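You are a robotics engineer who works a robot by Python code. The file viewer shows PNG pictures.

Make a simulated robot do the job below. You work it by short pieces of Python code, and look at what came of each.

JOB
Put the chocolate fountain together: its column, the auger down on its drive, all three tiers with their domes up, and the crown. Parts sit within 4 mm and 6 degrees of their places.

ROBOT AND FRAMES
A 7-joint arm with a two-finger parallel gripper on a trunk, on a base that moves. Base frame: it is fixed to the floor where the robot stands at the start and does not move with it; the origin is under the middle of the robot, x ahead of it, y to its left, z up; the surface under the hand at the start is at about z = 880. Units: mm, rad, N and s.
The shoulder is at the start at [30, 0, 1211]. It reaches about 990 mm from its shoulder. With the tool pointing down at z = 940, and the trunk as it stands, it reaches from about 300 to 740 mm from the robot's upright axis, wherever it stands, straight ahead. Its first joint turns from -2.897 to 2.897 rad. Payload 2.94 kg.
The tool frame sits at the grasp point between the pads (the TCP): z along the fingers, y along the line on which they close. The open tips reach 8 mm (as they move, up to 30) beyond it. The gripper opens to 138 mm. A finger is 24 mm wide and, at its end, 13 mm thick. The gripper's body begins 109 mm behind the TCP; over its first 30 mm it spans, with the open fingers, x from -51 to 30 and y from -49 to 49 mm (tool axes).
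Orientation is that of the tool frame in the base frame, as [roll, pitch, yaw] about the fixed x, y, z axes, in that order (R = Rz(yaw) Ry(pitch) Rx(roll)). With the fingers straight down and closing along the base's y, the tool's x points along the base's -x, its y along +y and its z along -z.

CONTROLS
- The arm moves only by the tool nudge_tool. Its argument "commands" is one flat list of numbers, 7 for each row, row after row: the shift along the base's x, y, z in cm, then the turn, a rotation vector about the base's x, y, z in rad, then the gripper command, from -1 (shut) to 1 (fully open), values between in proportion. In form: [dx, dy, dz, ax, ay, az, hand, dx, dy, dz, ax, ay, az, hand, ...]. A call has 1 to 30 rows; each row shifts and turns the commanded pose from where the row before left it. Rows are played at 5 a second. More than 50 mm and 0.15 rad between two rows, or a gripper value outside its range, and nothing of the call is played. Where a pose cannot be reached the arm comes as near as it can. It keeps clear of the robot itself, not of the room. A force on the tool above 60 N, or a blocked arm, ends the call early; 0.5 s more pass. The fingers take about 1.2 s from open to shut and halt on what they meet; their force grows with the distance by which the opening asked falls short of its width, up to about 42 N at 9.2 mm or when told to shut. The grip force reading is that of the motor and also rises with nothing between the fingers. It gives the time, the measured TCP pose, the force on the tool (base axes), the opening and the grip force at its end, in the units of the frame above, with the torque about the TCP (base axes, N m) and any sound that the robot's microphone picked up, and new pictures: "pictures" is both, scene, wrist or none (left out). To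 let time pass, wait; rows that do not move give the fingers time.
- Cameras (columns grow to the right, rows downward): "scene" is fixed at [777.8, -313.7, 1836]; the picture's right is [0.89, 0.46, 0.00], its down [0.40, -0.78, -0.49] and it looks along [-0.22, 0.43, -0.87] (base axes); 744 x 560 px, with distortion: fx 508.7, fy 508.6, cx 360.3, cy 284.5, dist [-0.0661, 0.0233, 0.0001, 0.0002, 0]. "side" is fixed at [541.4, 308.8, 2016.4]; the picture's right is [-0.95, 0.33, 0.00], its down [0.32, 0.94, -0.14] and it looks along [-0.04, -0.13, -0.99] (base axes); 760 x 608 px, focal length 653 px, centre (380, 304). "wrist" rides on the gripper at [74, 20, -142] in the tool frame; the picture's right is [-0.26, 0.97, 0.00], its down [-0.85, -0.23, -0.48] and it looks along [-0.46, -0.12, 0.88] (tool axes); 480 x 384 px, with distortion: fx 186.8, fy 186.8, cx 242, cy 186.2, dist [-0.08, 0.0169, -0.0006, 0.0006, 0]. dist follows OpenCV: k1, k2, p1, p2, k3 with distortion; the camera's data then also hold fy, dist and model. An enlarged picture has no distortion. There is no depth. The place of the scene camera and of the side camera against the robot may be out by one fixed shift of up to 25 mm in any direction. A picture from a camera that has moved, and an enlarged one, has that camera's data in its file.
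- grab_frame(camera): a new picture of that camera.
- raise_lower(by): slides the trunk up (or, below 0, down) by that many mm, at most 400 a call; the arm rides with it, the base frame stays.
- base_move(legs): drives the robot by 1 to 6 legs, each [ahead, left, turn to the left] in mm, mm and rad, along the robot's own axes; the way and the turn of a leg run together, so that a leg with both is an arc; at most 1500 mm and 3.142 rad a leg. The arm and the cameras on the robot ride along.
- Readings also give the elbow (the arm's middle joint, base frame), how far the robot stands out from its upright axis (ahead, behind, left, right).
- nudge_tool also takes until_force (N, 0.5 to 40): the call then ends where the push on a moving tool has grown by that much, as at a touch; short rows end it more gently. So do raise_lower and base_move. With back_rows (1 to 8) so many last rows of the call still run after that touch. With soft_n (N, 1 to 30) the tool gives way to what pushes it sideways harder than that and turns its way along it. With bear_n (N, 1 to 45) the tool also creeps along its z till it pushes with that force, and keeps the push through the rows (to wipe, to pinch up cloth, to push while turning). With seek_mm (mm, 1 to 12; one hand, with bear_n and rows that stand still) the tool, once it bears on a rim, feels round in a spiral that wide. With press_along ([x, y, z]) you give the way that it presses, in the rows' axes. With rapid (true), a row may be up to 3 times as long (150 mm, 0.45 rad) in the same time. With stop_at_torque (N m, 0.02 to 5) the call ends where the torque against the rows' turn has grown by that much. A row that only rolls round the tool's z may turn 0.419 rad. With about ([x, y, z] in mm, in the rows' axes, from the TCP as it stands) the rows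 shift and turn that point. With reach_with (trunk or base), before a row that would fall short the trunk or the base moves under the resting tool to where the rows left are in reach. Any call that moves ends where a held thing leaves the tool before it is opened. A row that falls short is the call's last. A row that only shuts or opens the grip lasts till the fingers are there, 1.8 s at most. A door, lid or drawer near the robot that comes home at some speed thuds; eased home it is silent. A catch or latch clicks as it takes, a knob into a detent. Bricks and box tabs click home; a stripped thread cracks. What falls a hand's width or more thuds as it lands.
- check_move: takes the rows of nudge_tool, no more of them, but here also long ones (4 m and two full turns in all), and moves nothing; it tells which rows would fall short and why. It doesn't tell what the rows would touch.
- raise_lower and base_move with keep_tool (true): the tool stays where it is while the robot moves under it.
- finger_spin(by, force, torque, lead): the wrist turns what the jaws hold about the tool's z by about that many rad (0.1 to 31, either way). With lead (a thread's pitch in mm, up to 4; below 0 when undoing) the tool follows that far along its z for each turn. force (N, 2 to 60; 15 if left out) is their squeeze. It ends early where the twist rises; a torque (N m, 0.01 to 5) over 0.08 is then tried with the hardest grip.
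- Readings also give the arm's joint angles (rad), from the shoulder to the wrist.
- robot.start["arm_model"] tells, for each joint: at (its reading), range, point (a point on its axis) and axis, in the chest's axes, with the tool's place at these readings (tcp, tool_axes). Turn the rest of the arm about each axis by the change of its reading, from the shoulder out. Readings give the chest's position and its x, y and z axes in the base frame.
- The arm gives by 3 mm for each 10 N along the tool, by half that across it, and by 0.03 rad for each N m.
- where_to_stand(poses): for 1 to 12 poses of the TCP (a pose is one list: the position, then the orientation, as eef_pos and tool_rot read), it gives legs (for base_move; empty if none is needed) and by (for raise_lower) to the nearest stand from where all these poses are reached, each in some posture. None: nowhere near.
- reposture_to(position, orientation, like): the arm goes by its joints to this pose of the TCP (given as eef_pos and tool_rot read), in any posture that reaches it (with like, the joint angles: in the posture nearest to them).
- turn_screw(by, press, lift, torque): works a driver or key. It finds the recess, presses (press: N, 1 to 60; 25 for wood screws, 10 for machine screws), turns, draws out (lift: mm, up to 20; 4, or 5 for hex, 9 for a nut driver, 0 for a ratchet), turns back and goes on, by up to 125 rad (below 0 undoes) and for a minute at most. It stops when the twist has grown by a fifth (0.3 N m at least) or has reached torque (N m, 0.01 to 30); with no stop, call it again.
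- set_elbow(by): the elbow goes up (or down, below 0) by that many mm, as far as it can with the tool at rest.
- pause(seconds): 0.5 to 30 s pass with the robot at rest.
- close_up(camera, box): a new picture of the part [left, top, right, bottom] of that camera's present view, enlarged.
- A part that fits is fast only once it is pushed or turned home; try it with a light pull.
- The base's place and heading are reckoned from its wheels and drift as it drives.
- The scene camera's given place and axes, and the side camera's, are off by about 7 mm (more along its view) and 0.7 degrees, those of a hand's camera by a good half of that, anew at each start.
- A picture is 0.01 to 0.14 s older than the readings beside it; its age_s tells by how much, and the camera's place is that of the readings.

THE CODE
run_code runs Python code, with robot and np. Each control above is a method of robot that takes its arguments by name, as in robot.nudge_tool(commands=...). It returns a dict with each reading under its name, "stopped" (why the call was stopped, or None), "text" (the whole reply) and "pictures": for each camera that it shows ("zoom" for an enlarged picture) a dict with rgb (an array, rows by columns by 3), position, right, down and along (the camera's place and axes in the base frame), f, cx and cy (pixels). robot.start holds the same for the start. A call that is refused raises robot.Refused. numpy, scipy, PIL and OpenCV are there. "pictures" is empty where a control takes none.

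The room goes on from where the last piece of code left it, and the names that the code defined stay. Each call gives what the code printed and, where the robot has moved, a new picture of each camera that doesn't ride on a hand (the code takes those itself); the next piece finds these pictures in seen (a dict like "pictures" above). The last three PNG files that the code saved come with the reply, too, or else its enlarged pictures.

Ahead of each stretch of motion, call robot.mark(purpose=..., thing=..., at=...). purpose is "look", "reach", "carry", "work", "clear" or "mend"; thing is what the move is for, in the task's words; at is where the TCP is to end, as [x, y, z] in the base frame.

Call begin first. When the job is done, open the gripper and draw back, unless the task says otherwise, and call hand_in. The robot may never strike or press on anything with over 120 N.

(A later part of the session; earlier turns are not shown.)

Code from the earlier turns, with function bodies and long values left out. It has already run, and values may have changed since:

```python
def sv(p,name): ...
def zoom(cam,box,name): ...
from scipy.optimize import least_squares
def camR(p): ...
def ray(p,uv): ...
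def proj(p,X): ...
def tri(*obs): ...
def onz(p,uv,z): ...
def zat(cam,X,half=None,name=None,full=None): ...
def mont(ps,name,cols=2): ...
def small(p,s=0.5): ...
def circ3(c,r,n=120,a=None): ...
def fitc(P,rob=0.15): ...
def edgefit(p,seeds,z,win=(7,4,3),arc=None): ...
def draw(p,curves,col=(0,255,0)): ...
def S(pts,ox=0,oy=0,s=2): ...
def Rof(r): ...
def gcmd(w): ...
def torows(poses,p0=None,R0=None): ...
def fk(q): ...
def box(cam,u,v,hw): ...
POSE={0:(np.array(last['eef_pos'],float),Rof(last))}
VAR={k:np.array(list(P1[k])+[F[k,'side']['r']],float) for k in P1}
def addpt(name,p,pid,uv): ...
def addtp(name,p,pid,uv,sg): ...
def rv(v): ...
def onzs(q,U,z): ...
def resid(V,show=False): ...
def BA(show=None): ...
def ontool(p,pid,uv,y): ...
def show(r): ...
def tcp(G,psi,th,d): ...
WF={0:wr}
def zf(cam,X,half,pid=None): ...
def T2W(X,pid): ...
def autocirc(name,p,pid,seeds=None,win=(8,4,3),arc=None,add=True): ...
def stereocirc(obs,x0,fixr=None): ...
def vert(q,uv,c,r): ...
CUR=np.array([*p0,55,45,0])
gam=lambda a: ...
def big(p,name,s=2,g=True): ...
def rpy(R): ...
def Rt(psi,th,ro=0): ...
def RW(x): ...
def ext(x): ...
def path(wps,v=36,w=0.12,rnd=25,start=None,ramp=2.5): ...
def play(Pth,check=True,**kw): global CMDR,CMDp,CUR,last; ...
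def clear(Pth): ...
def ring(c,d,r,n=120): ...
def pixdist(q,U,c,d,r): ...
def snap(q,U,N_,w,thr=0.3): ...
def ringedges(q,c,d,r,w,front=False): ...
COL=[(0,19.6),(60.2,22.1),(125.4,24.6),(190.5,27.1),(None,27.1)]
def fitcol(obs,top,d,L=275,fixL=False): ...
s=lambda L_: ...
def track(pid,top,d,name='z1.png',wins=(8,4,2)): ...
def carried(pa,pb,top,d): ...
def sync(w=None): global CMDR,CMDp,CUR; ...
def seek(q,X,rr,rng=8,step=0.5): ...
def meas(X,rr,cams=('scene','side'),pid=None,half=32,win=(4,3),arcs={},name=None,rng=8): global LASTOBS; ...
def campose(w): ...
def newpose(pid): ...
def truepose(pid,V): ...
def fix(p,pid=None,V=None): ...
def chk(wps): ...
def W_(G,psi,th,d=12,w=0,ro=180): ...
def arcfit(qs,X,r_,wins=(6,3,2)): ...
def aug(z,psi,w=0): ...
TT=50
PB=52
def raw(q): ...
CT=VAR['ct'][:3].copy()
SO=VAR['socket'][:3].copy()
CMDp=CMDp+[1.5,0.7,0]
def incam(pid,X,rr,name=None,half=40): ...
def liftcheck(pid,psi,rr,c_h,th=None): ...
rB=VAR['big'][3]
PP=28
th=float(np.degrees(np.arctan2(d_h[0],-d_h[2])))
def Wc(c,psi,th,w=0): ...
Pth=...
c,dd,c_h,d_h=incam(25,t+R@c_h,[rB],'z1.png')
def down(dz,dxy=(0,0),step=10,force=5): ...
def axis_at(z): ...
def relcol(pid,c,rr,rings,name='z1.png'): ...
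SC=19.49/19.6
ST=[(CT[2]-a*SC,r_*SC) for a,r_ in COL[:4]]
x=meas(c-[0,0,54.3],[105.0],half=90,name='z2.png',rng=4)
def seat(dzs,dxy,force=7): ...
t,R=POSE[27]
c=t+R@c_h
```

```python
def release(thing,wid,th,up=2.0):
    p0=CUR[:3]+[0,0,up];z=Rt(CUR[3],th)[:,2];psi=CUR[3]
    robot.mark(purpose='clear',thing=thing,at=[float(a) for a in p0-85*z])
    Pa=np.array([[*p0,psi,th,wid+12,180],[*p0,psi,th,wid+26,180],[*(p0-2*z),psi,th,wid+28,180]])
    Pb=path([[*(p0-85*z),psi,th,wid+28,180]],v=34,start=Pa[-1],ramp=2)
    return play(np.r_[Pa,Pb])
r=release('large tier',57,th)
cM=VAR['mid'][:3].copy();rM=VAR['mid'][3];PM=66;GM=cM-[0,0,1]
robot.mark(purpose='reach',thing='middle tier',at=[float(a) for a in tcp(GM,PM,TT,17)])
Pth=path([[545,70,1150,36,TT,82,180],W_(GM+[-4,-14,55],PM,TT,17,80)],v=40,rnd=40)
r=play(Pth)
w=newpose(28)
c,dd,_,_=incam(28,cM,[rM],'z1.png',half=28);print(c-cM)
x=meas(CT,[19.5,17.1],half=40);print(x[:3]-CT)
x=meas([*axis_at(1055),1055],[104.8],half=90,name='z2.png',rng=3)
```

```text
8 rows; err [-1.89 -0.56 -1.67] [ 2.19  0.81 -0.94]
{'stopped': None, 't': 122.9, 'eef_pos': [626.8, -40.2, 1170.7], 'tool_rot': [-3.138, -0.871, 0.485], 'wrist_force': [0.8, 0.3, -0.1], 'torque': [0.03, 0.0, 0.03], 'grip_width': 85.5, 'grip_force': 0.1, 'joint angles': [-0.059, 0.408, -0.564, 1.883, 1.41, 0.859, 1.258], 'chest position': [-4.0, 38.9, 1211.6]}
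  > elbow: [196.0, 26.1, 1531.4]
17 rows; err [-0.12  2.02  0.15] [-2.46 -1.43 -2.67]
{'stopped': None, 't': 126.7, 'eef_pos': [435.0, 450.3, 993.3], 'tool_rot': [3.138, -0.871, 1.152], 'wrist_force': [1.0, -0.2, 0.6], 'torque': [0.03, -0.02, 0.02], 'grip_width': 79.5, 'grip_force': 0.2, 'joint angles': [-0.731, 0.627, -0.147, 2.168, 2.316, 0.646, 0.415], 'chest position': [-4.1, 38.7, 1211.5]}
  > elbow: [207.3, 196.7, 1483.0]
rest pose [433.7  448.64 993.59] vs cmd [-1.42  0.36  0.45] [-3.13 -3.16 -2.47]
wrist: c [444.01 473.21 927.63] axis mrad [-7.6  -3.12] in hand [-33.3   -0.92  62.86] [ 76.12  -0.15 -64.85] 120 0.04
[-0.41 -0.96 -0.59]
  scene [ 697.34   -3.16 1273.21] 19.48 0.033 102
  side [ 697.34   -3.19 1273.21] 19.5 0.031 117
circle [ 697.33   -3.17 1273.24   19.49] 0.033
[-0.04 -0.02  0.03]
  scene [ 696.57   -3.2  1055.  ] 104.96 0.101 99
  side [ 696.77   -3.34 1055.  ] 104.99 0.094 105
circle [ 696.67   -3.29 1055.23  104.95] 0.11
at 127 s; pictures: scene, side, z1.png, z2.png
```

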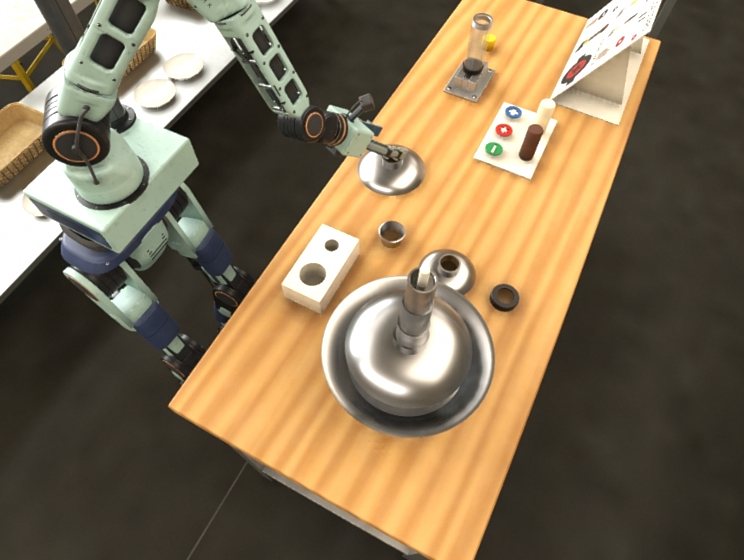

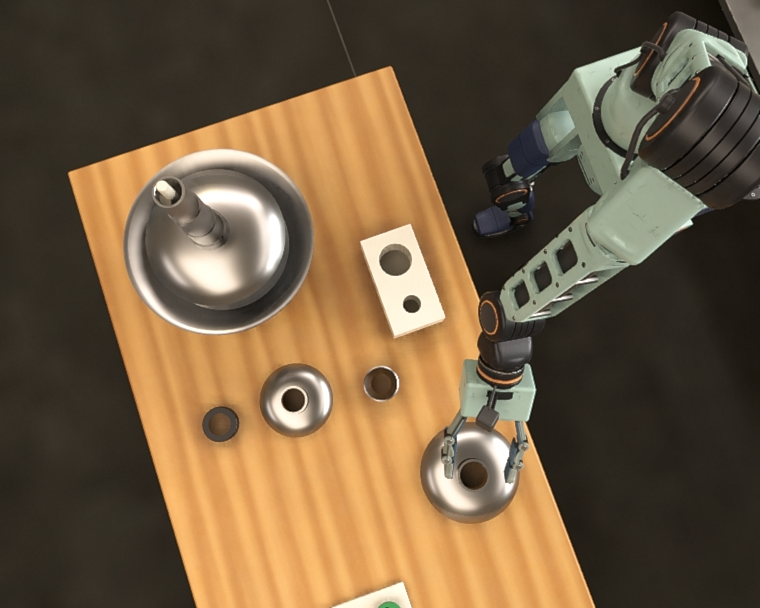

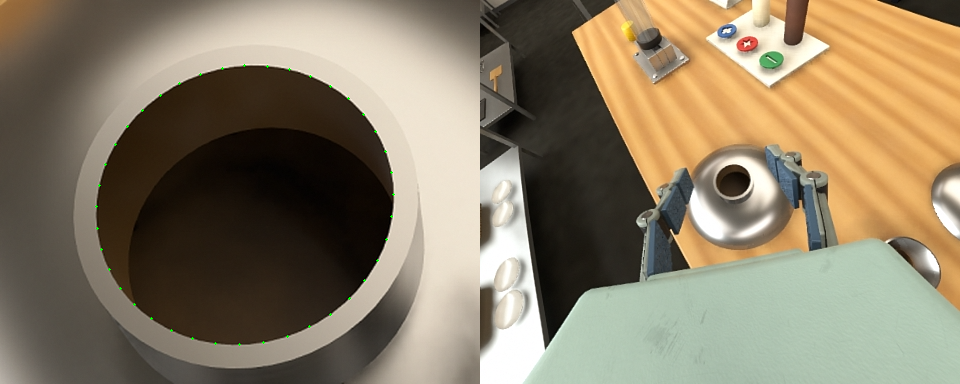

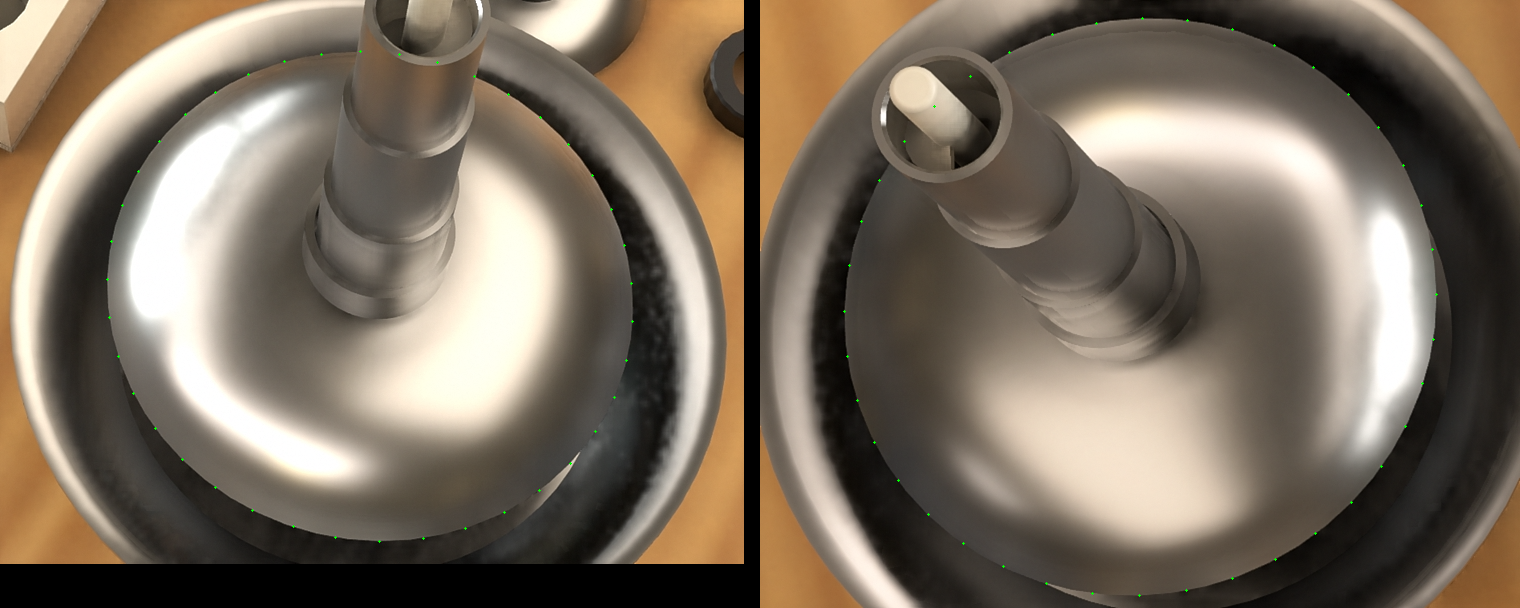

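```python
CMDp=CMDp+[-0.9,0,0];CUR[:3]=CMDp
def grab(c,psi,wid,rr,pid,th=None):
    th=th or TT
    T=tcp(np.array(c)-[0,0,1],psi,th,17)
    Pth=path([[*(T+[0,0,28]),psi,th,wid+27,180],[*T,psi,th,wid+21,180]],v=18,rnd=10)
    Pth=np.r_[Pth,[[*T,psi,th,wid+9,180],[*T,psi,th,0,180],[*T,psi,th,0,180]]]
    r=play(Pth);assert r['stopped'] is None and abs(r['grip_width']-wid)<3
    newpose(pid);return incam(pid,c,[rr])[2:]
cM2=0.5*(cM+c)
c_h,d_h=grab(cM2,PM,52,rM,29)
robot.mark(purpose='carry',thing='middle tier',at=[float(a) for a in CT+[0,0,-101]-Rt(PP,TT,180)@c_h])
c_h,d_h=liftcheck(30,PM,rM,c_h)
th=float(np.degrees(np.arctan2(d_h[0],-d_h[2])));print(th)
Pth=path([Wc([530,330,1220],54,th),Wc([615,150,1375],41,th),Wc([CT[0],CT[1],1380],PP,th),Wc(CT+[0,0,32],PP,th)],v=30,rnd=22,ramp=3)
print(len(Pth));print(Pth[-13:,:4])
r=play(Pth)
w=newpose(31);t,R=POSE[31];c,dd,c_h,d_h=incam(31,t+R@c_h,[rM],'z1.png')
x=meas(c,[rM,rM+3.5],half=44,name='z2.png');print(x[:3]-CT)
```

```text
9 rows; err [-1.02 -0.7  -0.65] [-2.2  -0.85 -1.9 ]
{'stopped': None, 't': 129.4, 'eef_pos': [437.9, 461.1, 937.2], 'tool_rot': [3.139, -0.871, 1.152], 'wrist_force': [-0.2, -0.1, 0.1], 'torque': [0.0, 0.08, 0.01], 'grip_width': 51.7, 'grip_force': 41.5, 'joint angles': [-0.754, 0.791, -0.154, 2.098, 2.421, 0.719, 0.328], 'chest position': [-4.1, 38.9, 1211.5]}
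  > mean force: [0.13, -0.18, 0.34]
  > elbow: [231.9, 226.7, 1441.1]
rest pose [437.71 461.13 939.15] vs cmd [-1.21 -0.67  1.3 ] [-3.79 -3.14 -4.19]
wrist: c [443.48 474.03 928.29] axis mrad [-2.15  0.79] in hand [ 0.8  -0.08 17.81] [ 76.45   0.21 -64.46] 120 0.01
6 rows; err [0.38 0.4  0.35] [-5.2  -0.22 -1.66]
{'stopped': None, 't': 131.2, 'eef_pos': [439.3, 462.2, 973.2], 'tool_rot': [3.138, -0.868, 1.153], 'wrist_force': [-0.4, 0.5, -2.8], 'torque': [0.0, 0.0, 0.02], 'grip_width': 51.7, 'grip_force': 40.1, 'joint angles': [-0.74, 0.693, -0.138, 2.119, 2.354, 0.653, 0.391], 'chest position': [-4.1, 39.1, 1211.5]}
  > elbow: [220.4, 208.9, 1467.7]
rest pose [439.77 461.64 973.01] vs cmd [ 0.85 -0.16  0.16] [-4.42 -3.04 -3.81]
wrist: c [445.54 474.34 962.41] axis mrad [0.35 2.11] in hand [ 0.9  0.  17.5] [ 76.56   0.4  -64.33] 120 0.22
shift in hand [ 0.1   0.08 -0.31]
49.958290275108375
30
[[ 579.25  195.05 1338.32   44.96]
 [ 588.89  174.35 1356.27   43.45]
 [ 598.99  152.94 1373.07   41.85]
 [ 611.03  128.9  1383.68   39.93]
 [ 624.51  103.38 1386.68   37.76]
 [ 638.21   77.78 1387.66   35.56]
 [ 651.91   52.18 1388.51   33.34]
 [ 665.61   26.58 1389.09   31.13]
 [ 679.01    1.56 1384.48   28.97]
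 [ 684.64   -8.96 1359.33   28.06]
 [ 685.02   -9.68 1335.15   28.  ]
 [ 685.04   -9.71 1320.62   28.  ]
 [ 685.04   -9.71 1315.78   28.  ]]
30 rows; err [-0.94 -0.19  1.02] [-1.82  1.23  1.09]
{'stopped': None, 't': 137.6, 'eef_pos': [684.1, -9.9, 1316.8], 'tool_rot': [3.14, -0.87, 0.491], 'wrist_force': [0.2, -0.4, -1.7], 'torque': [-0.01, 0.01, 0.02], 'grip_width': 51.7, 'grip_force': 41.5, 'joint angles': [-0.073, 0.361, -0.497, 1.48, 1.033, 0.934, 1.829], 'chest position': [-3.9, 38.9, 1211.3]}
  > elbow: [180.7, 32.5, 1536.9]
rest pose [ 683.24  -10.88 1315.87] vs cmd [-1.8  -1.17  0.09] [-5.07  2.79 -0.92]
wrist: c [ 695.66   -4.32 1305.22] axis mrad [4.   1.77] in hand [ 0.97 -0.01 17.6 ] [ 76.53   0.35 -64.37] 120 0.24
  scene [ 696.38   -3.86 1305.22] 22.45 0.036 86
  side [ 696.59   -4.51 1305.22] 22.46 0.046 92
circle [ 696.46   -4.25 1305.82   22.44] 0.041
[-0.92 -1.09 32.61]
at 138 s; pictures: scene, side, z1.png, z2.png
```

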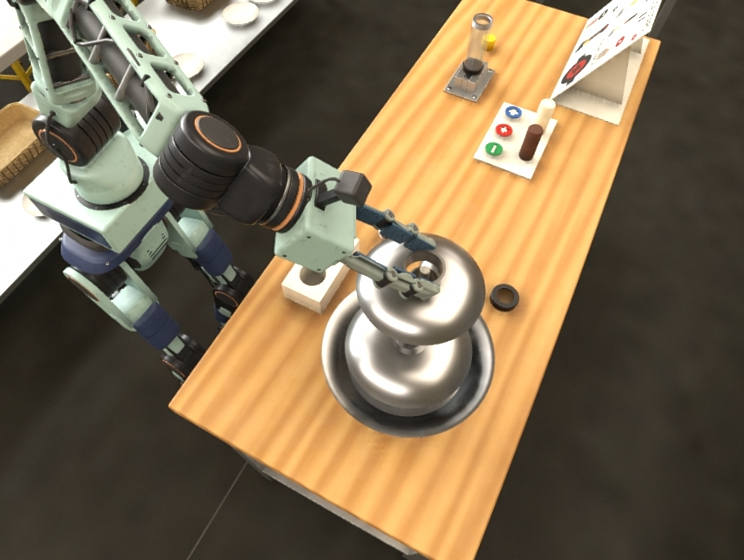

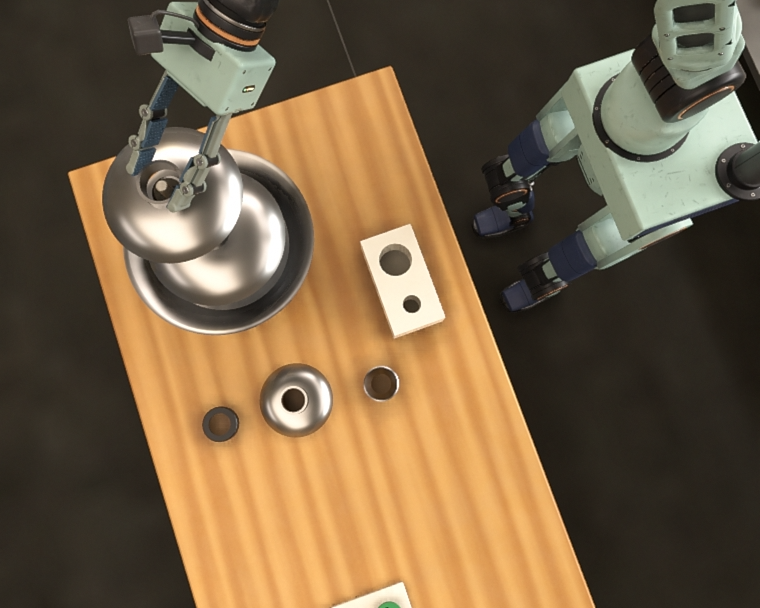

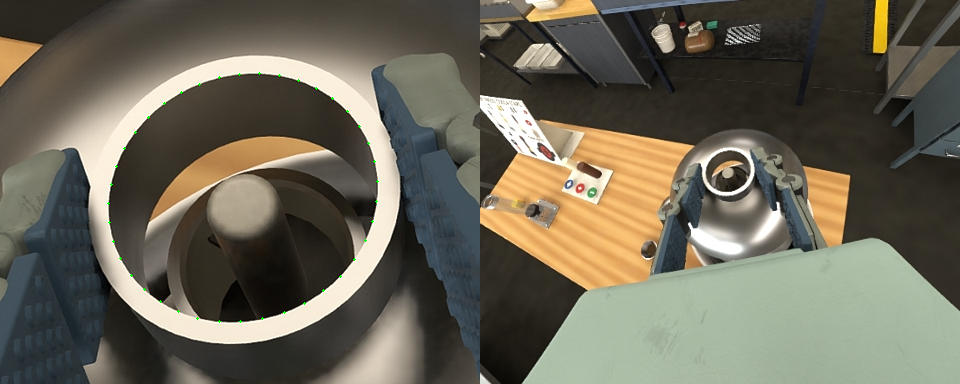

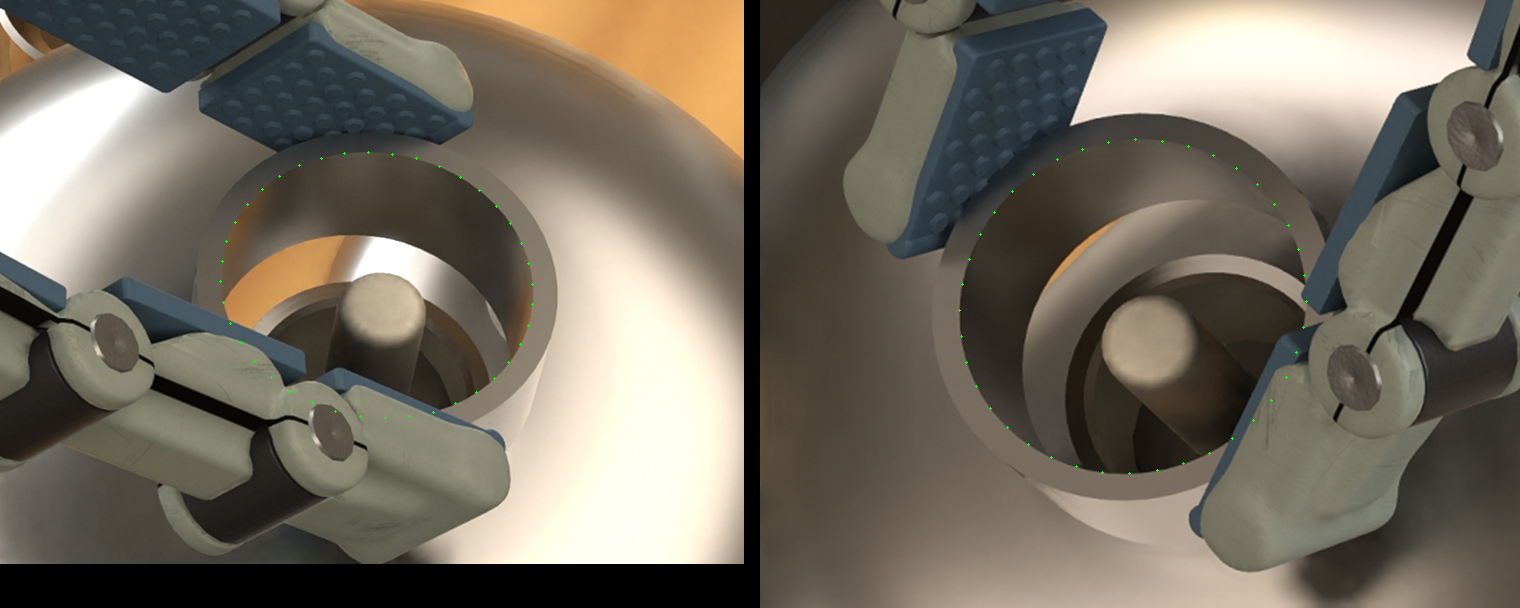

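```python
r=down(x[2]-1243,axis_at(1213)-x[:2]+[0.2,0.3])
w=newpose(32);t,R=POSE[32];c=t+R@c_h;print('by pose',c,c[:2]-axis_at(1213))
o_=relcol(32,c,rM,[ST[0]])
x=meas(c-[0,0,45.5],[83.5],half=90,name='z2.png',rng=4);print(axis_at(1213)-x[:2])
```

```text
7 rows; err [-0.18 -0.3   0.94] [-2.19  3.29  1.85]
{'stopped': None, 't': 140.7, 'eef_pos': [685.9, -8.5, 1253.9], 'tool_rot': [3.141, -0.868, 0.491], 'wrist_force': [1.1, -0.4, -2.3], 'torque': [-0.02, 0.02, -0.02], 'grip_width': 51.7, 'grip_force': 40.7, 'joint angles': [-0.044, 0.401, -0.445, 1.6, 1.148, 0.84, 1.66], 'chest position': [-4.0, 38.9, 1211.3]}
  > elbow: [195.8, 29.5, 1532.7]
rest pose [ 687.13  -10.03 1252.74] vs cmd [ 1.05 -1.83 -0.22] [-4.8   1.44 -0.59]
by pose [ 699.56   -3.46 1242.11] [ 2.26 -0.43]
bore [ 699.55   -3.47 1242.11] 46 0.039
ring 1273.2099801960296 (np.int64(48), array([ 698.6 ,   -3.82, 1272.35])) column - bore [-0.95 -0.34] dz -30.242196384461522
  scene [ 698.09   -2.56 1196.61] 83.91 0.111 92
  side [ 698.25   -2.75 1196.61] 83.83 0.08 95
circle [ 698.16   -2.68 1196.87   83.84] 0.104
[-0.86 -0.35]
at 141 s; pictures: scene, side, z1.png, z2.png
```

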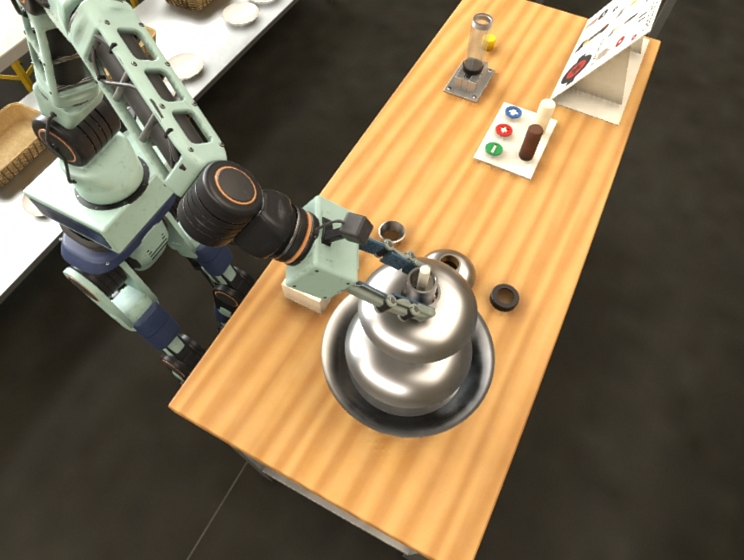

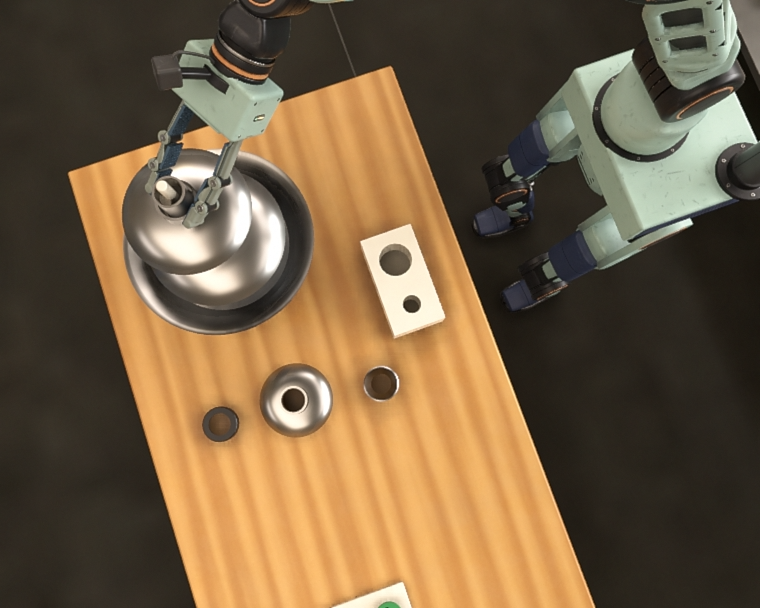

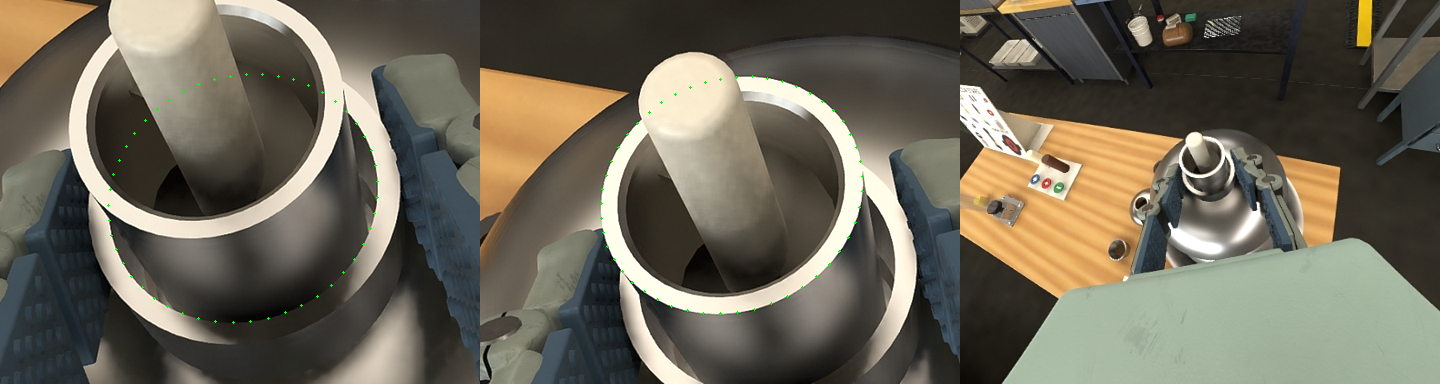

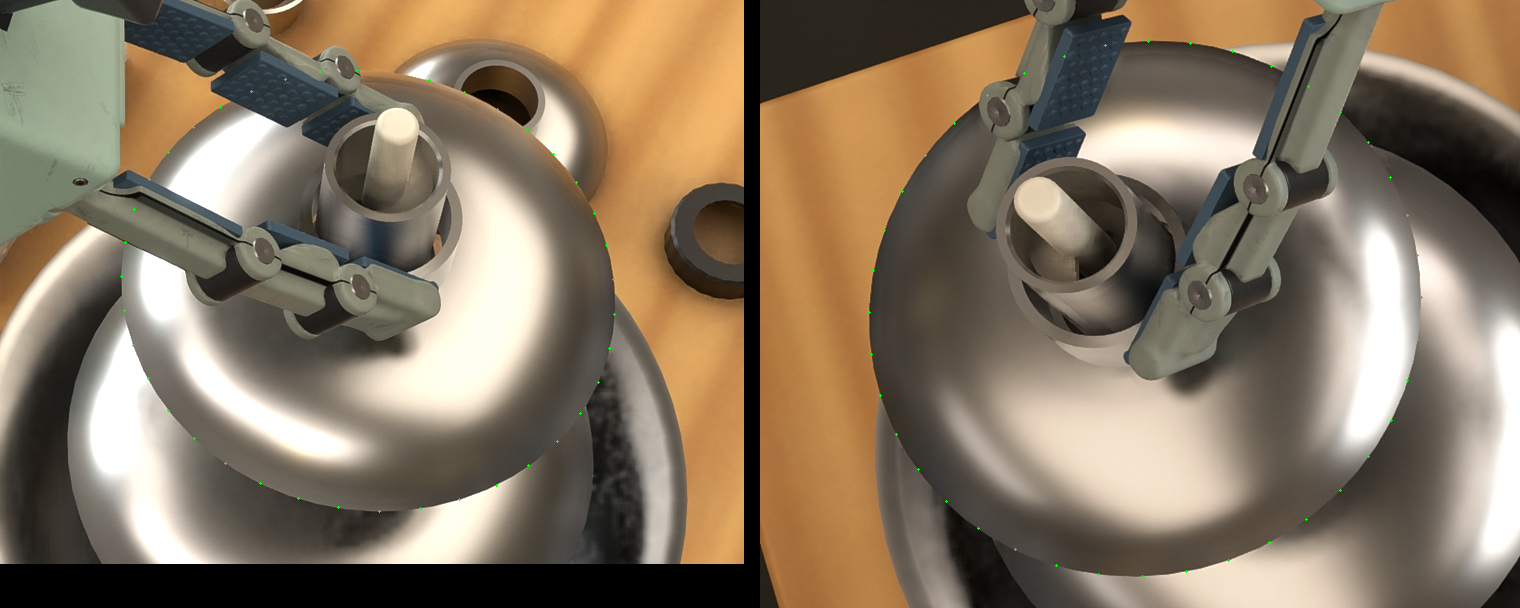

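```python
r=seat([1,3,5,7,9,12]+list(range(16,67,5))+[69,71,73,74.5],np.array([-0.7,-0.3]))
w=newpose(33);t,R=POSE[33];c=t+R@c_h;print('by pose',c,c[2]-ST[2][0])
```

```text
21 rows; err [-0.18 -0.    4.54] [-3.05 -0.57  0.79]
{'stopped': None, 't': 145.1, 'eef_pos': [685.2, -8.5, 1183.0], 'tool_rot': [3.137, -0.871, 0.493], 'wrist_force': [0.8, 0.1, 3.9], 'torque': [0.01, 0.04, 0.01], 'grip_width': 51.7, 'grip_force': 41.1, 'joint angles': [-0.017, 0.476, -0.408, 1.707, 1.333, 0.77, 1.426], 'chest position': [-4.9, 38.6, 1213.0]}
  > elbow: [221.4, 28.9, 1516.5]
rest pose [ 685.84   -9.45 1182.15] vs cmd [ 0.46 -0.96  3.69] [-3.07 -1.46 -0.24]
by pose [ 698.3    -2.87 1171.57] 23.052743105692798
at 145 s; pictures: scene, side
```

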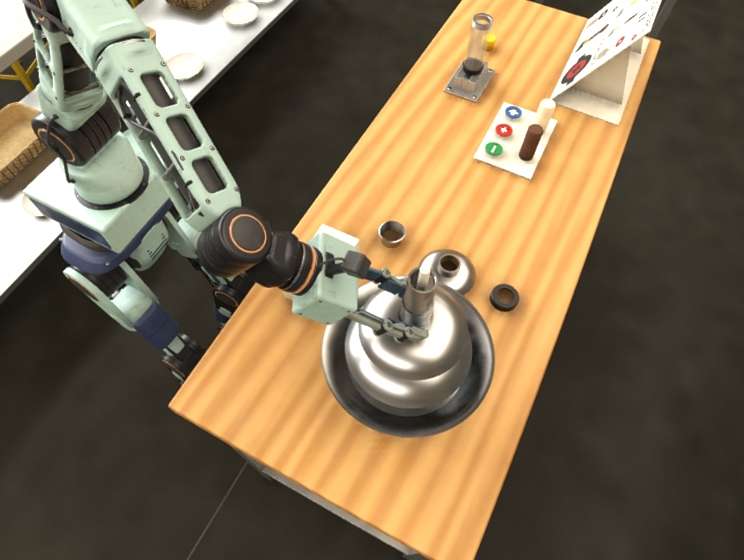

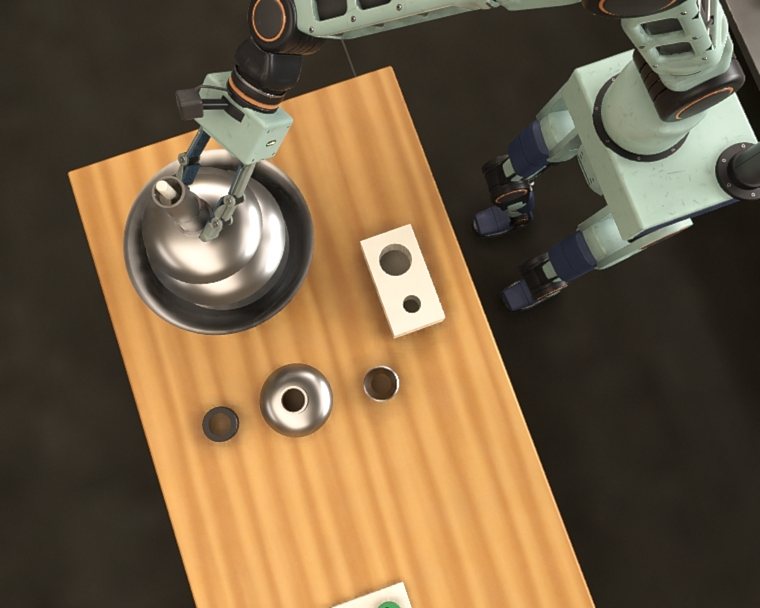

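```python
r=release('middle tier',52,th,3.5)
cS=VAR['small'][:3].copy();rS=VAR['small'][3];PS=32;GS=cS-[0,0,1]
HP=np.array([[x_,y_,z_] for x_ in (-51,-10,30) for y_ in (-49,0,49) for z_ in np.arange(-109,-290,-20)]+[[x_,y_,z_] for x_ in (-14,14) for y_ in (-62,-35,35,62) for z_ in np.arange(30,-109,-20)],float)
def fountain_gap(Pth):
    out=[]
    for x_ in Pth:
        P=x_[:3]+HP@RW(x_).T;rr=np.hypot(*(P[:,:2]-CT[:2]).T)
        out.append(round(min(np.hypot(np.maximum(rr-R_,0),np.maximum(P[:,2]-Z_,0)).min() for R_,Z_ in ((147,1036),(105,1086),(84,1151),(63,1216),(25,1273),(8,1299)))))
    return out
robot.mark(purpose='reach',thing='small tier',at=[float(a) for a in tcp(GS,PS,TT,17)])
Pth=path([[605,60,1235,30,TT,78,180],[660,252,1130,PS,TT,76,180],W_(GS+[-6,-2,55],PS,TT,17,75)],v=38,rnd=35)
g=fountain_gap(Pth);print(g);assert min(g[2:])>15
r=play(Pth)
w=newpose(34)
c,dd,_,_=incam(34,cS,[rS],'z1.png',half=28);print(c-cS)
x=meas(CT,[19.5,17.1],half=40);print(x[:3]-CT)
x=meas([*axis_at(1126),1126],[83.8],half=90,name='z2.png',rng=3)
print(fountain_gap([np.array(W_(GS,PS,TT,17))]))
```

```text
8 rows; err [-0.02  0.35  0.05] [-2.67 -2.63  0.02]
{'stopped': None, 't': 147.2, 'eef_pos': [627.9, -38.7, 1236.7], 'tool_rot': [3.136, -0.873, 0.493], 'wrist_force': [-0.2, -0.1, 0.7], 'torque': [-0.01, -0.01, -0.03], 'grip_width': 80.9, 'grip_force': 0.0, 'joint angles': [0.007, 0.297, -0.469, 1.799, 1.196, 0.85, 1.485], 'chest position': [-4.6, 38.6, 1212.9]}
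  > elbow: [162.8, 23.8, 1544.3]
[5, 0, 0, 0, 0, 19, 30, 50, 70, 76, 64, 48, 34, 28, 28]
Traceback (most recent call last):
  File "code57", line 13, in <module>
    g=fountain_gap(Pth);print(g);assert min(g[2:])>15
                                        ^^^^^^^^^^^^^
AssertionError
at 147 s; pictures: scene, side
```

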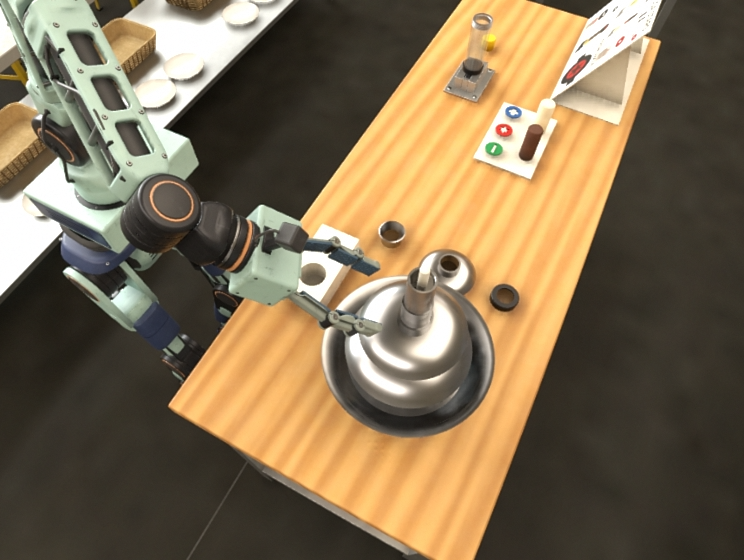

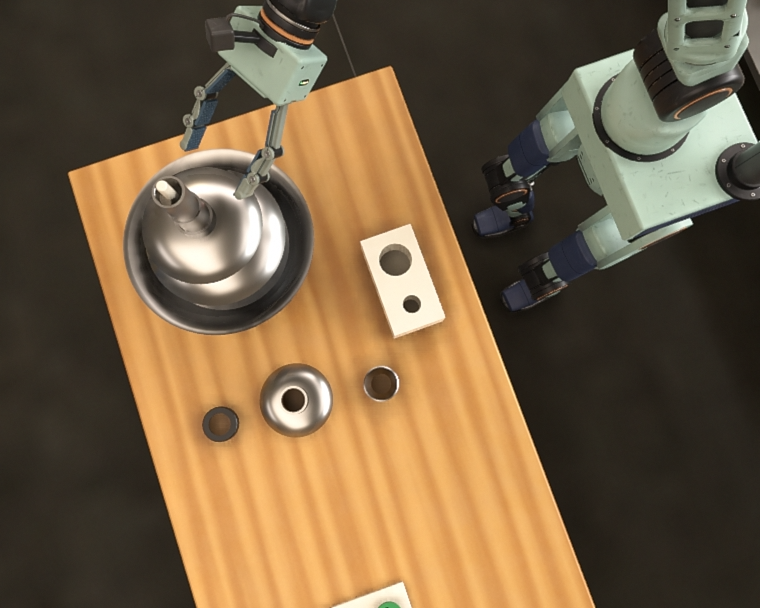

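```python
PARTS=[(147,1036),(105,1086),(84,1151),(27,1173),(22,1273),(8,1299)]
def fountain_gap(Pth):
    out=[]
    for x_ in Pth:
        P=x_[:3]+HP@RW(x_).T;rr=np.hypot(*(P[:,:2]-CT[:2]).T)
        out.append(round(min(np.hypot(np.maximum(rr-R_,0),np.maximum(P[:,2]-Z_,0)).min() for R_,Z_ in PARTS)))
    return out
Pth=path([[582,60,1235,30,TT,78,180],[660,252,1130,PS,TT,76,180],W_(GS+[-6,-2,55],PS,TT,17,75)],v=38,rnd=35)
g=fountain_gap(Pth);print(g,fountain_gap([np.array(W_(GS,PS,TT,17))]));assert min(g)>15
r=play(Pth)
w=newpose(34)
c,dd,_,_=incam(34,cS,[rS],'z1.png',half=28);print(c-cS)
x=meas(CT,[19.5,17.1],half=40);print(x[:3]-CT)
x=meas([*axis_at(1126),1126],[83.8],half=90,name='z2.png',rng=3)
```

```text
[31, 22, 18, 29, 36, 21, 32, 51, 71, 77, 65, 49, 35, 28, 28] [28]
15 rows; err [ 0.56 -1.69  0.16] [-0.16 -1.67 -0.73]
{'stopped': None, 't': 150.6, 'eef_pos': [664.9, 250.9, 987.0], 'tool_rot': [3.14, -0.874, 0.559], 'wrist_force': [-0.2, -0.5, -0.5], 'torque': [0.01, 0.04, -0.04], 'grip_width': 74.8, 'grip_force': 0.1, 'joint angles': [-0.456, 0.782, -0.297, 1.873, 2.344, 0.531, 0.684], 'chest position': [-4.4, 38.5, 1212.8]}
  > elbow: [279.1, 150.9, 1443.2]
rest pose [664.16 251.41 985.8 ] vs cmd [-0.18 -1.18 -1.04] [-1.26 -2.07 -4.01]
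wrist: c [680.47 261.72 920.16] axis mrad [-7.49  1.1 ] in hand [-37.94  -0.33  56.93] [ 76.3   -0.27 -64.64] 120 0.04
[-0.92  0.23 -1.75]
  scene [ 697.34   -3.16 1273.21] 19.48 0.035 100
  side [ 697.34   -3.19 1273.21] 19.5 0.028 120
circle [ 697.34   -3.17 1273.24   19.49] 0.032
[-0.04 -0.02  0.03]
  scene [ 697.38   -2.3  1126.  ] 83.91 0.099 96
  side [ 697.66   -2.72 1126.  ] 83.91 0.083 92
circle [ 697.5    -2.54 1126.58   83.85] 0.101
at 151 s; pictures: scene, side, z1.png, z2.png
```

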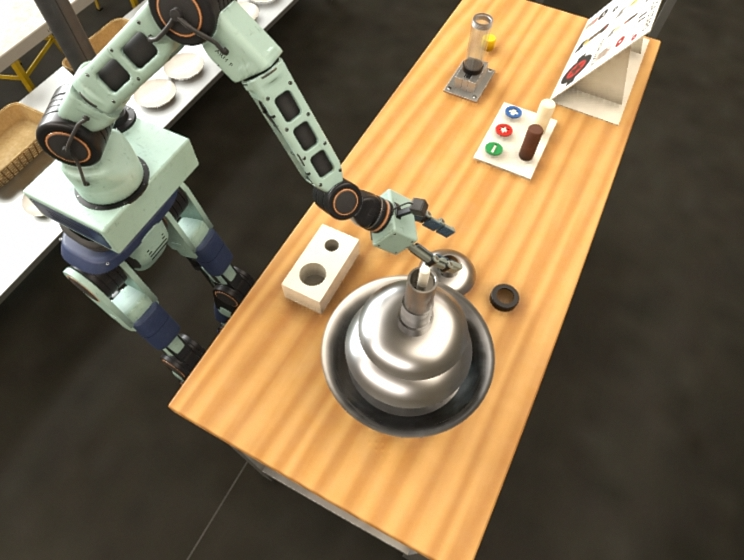

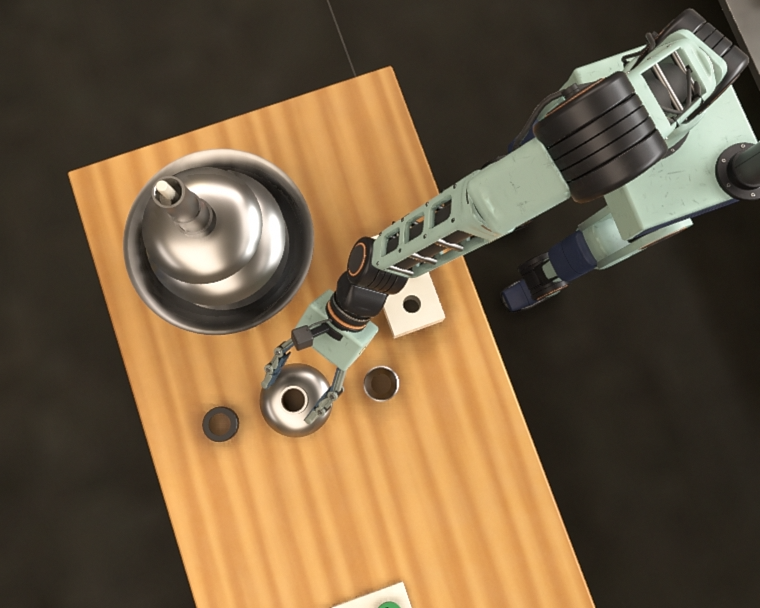

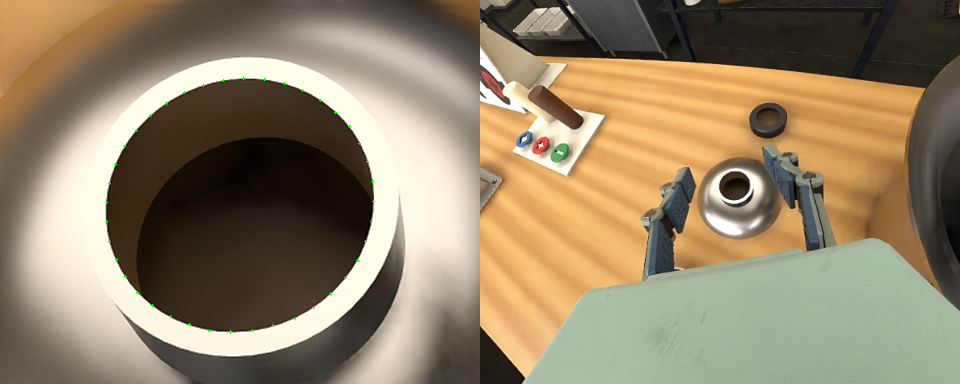

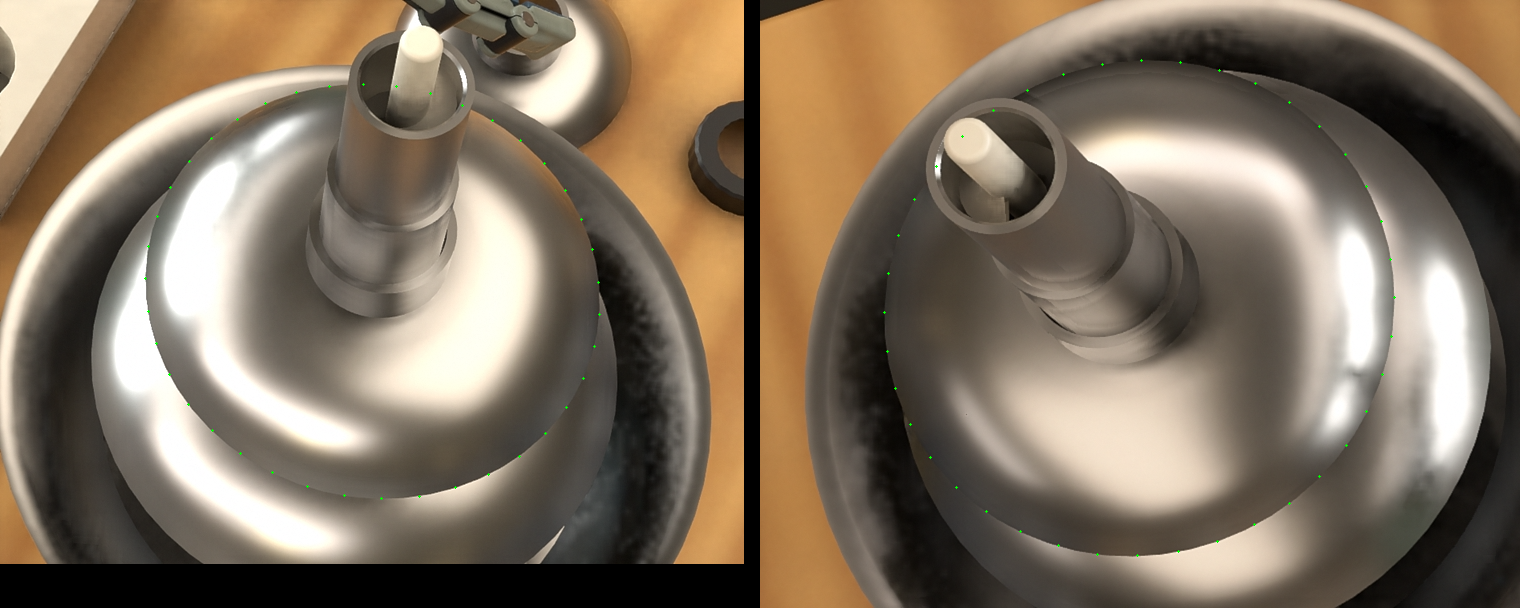

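```python
c_h,d_h=grab(cS+[-0.4,0.8,-0.3],PS,47,rS,35)
robot.mark(purpose='carry',thing='small tier',at=[float(a) for a in CT+[0,0,-36]-Rt(PP,TT,180)@c_h])
c_h,d_h=liftcheck(36,PS,rS,c_h)
th=float(np.degrees(np.arctan2(d_h[0],-d_h[2])));print(th)
Pth=path([Wc([683,250,1130],PS,th),Wc([690,140,1368],30,th),Wc([CT[0],CT[1],1372],PP,th),Wc(CT+[0.5,0.8,30],PP,th)],v=30,rnd=22,ramp=3)
print(len(Pth),fountain_gap(Pth));print(Pth[-13:,:4])
r=play(Pth)
w=newpose(37);t,R=POSE[37];c,dd,c_h,d_h=incam(37,t+R@c_h,[rS],'z1.png')
x=meas(c,[rS,rS+3.5],half=44,name='z2.png');print(x[:3]-CT)
```

```text
9 rows; err [-0.44 -0.49  0.16] [ 1.57 -0.59  0.72]
{'stopped': None, 't': 153.4, 'eef_pos': [669.5, 254.9, 931.7], 'tool_rot': [-3.14, -0.874, 0.558], 'wrist_force': [0.2, 0.7, 1.8], 'torque': [0.0, 0.05, 0.05], 'grip_width': 46.8, 'grip_force': 40.3, 'joint angles': [-0.469, 0.925, -0.309, 1.819, 2.454, 0.602, 0.613], 'chest position': [-4.7, 38.5, 1212.8]}
  > mean force: [0.06, 0.08, 1.22]
  > elbow: [300.6, 169.7, 1401.8]
rest pose [669.31 255.58 932.39] vs cmd [-0.63  0.19  0.85] [-0.12 -0.48 -1.64]
wrist: c [680.43 262.61 921.4 ] axis mrad [-5.12  1.23] in hand [ 0.04 -0.09 17.14] [ 76.39  -0.34 -64.53] 120 0.22
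6 rows; err [ 0.06 -1.09 -0.64] [-0.01  1.95 -1.29]
{'stopped': None, 't': 154.8, 'eef_pos': [670.0, 254.3, 965.9], 'tool_rot': [-3.14, -0.871, 0.556], 'wrist_force': [0.2, -0.6, -1.0], 'torque': [0.03, -0.01, 0.01], 'grip_width': 46.8, 'grip_force': 40.4, 'joint angles': [-0.456, 0.836, -0.293, 1.843, 2.381, 0.55, 0.658], 'chest position': [-4.5, 38.6, 1212.8]}
  > elbow: [288.6, 155.5, 1425.9]
rest pose [669.66 254.58 965.55] vs cmd [-0.28 -0.8  -0.99] [ 0.77  1.44 -2.28]
wrist: c [680.77 261.58 954.73] axis mrad [2.5  0.73] in hand [ 0.16 -0.06 17.01] [ 76.71  -0.07 -64.15] 120 0.02
shift in hand [ 0.12  0.03 -0.13]
50.09694873165067
24 [28, 27, 31, 40, 52, 67, 83, 84, 85, 88, 93, 94, 90, 91, 92, 89, 74, 59, 55, 52, 39, 27, 20, 17]
[[ 675.47  184.8  1267.11   30.94]
 [ 676.24  172.34 1294.18   30.71]
 [ 677.01  159.86 1321.24   30.48]
 [ 677.8   146.89 1348.07   30.25]
 [ 678.85  128.35 1370.99   29.95]
 [ 680.31  100.04 1379.14   29.53]
 [ 681.8    70.31 1380.55   29.12]
 [ 683.29   40.54 1381.3    28.7 ]
 [ 684.8    10.89 1379.57   28.28]
 [ 685.88   -7.3  1358.65   28.03]
 [ 686.14   -8.71 1333.87   28.  ]
 [ 686.26   -8.63 1318.97   28.  ]
 [ 686.29   -8.58 1314.     28.  ]]
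24 rows; err [ 2.41 -0.62 -0.2 ] [ 1.11 -1.27 -2.24]
{'stopped': None, 't': 160.0, 'eef_pos': [688.7, -9.2, 1313.8], 'tool_rot': [-3.141, -0.876, 0.486], 'wrist_force': [0.1, 0.5, -1.2], 'torque': [0.01, 0.0, 0.01], 'grip_width': 46.8, 'grip_force': 41.1, 'joint angles': [-0.084, 0.372, -0.51, 1.484, 1.056, 0.929, 1.817], 'chest position': [-4.9, 39.4, 1212.0]}
  > elbow: [187.9, 35.8, 1534.9]
rest pose [ 688.77  -10.3  1313.4 ] vs cmd [ 2.48 -1.72 -0.6 ] [-1.43  0.21 -3.82]
wrist: c [ 700.43   -4.12 1302.72] axis mrad [2.99 1.63] in hand [ 0.28 -0.05 16.98] [ 76.88   0.11 -63.95] 120 0.02
  scene [ 699.4    -3.43 1302.72] 19.93 0.042 86
  side [ 699.56   -3.67 1302.72] 19.94 0.039 98
circle [ 699.47   -3.57 1302.96   19.93] 0.048
[ 2.09 -0.42 29.75]
at 160 s; pictures: scene, side, z1.png, z2.png
```

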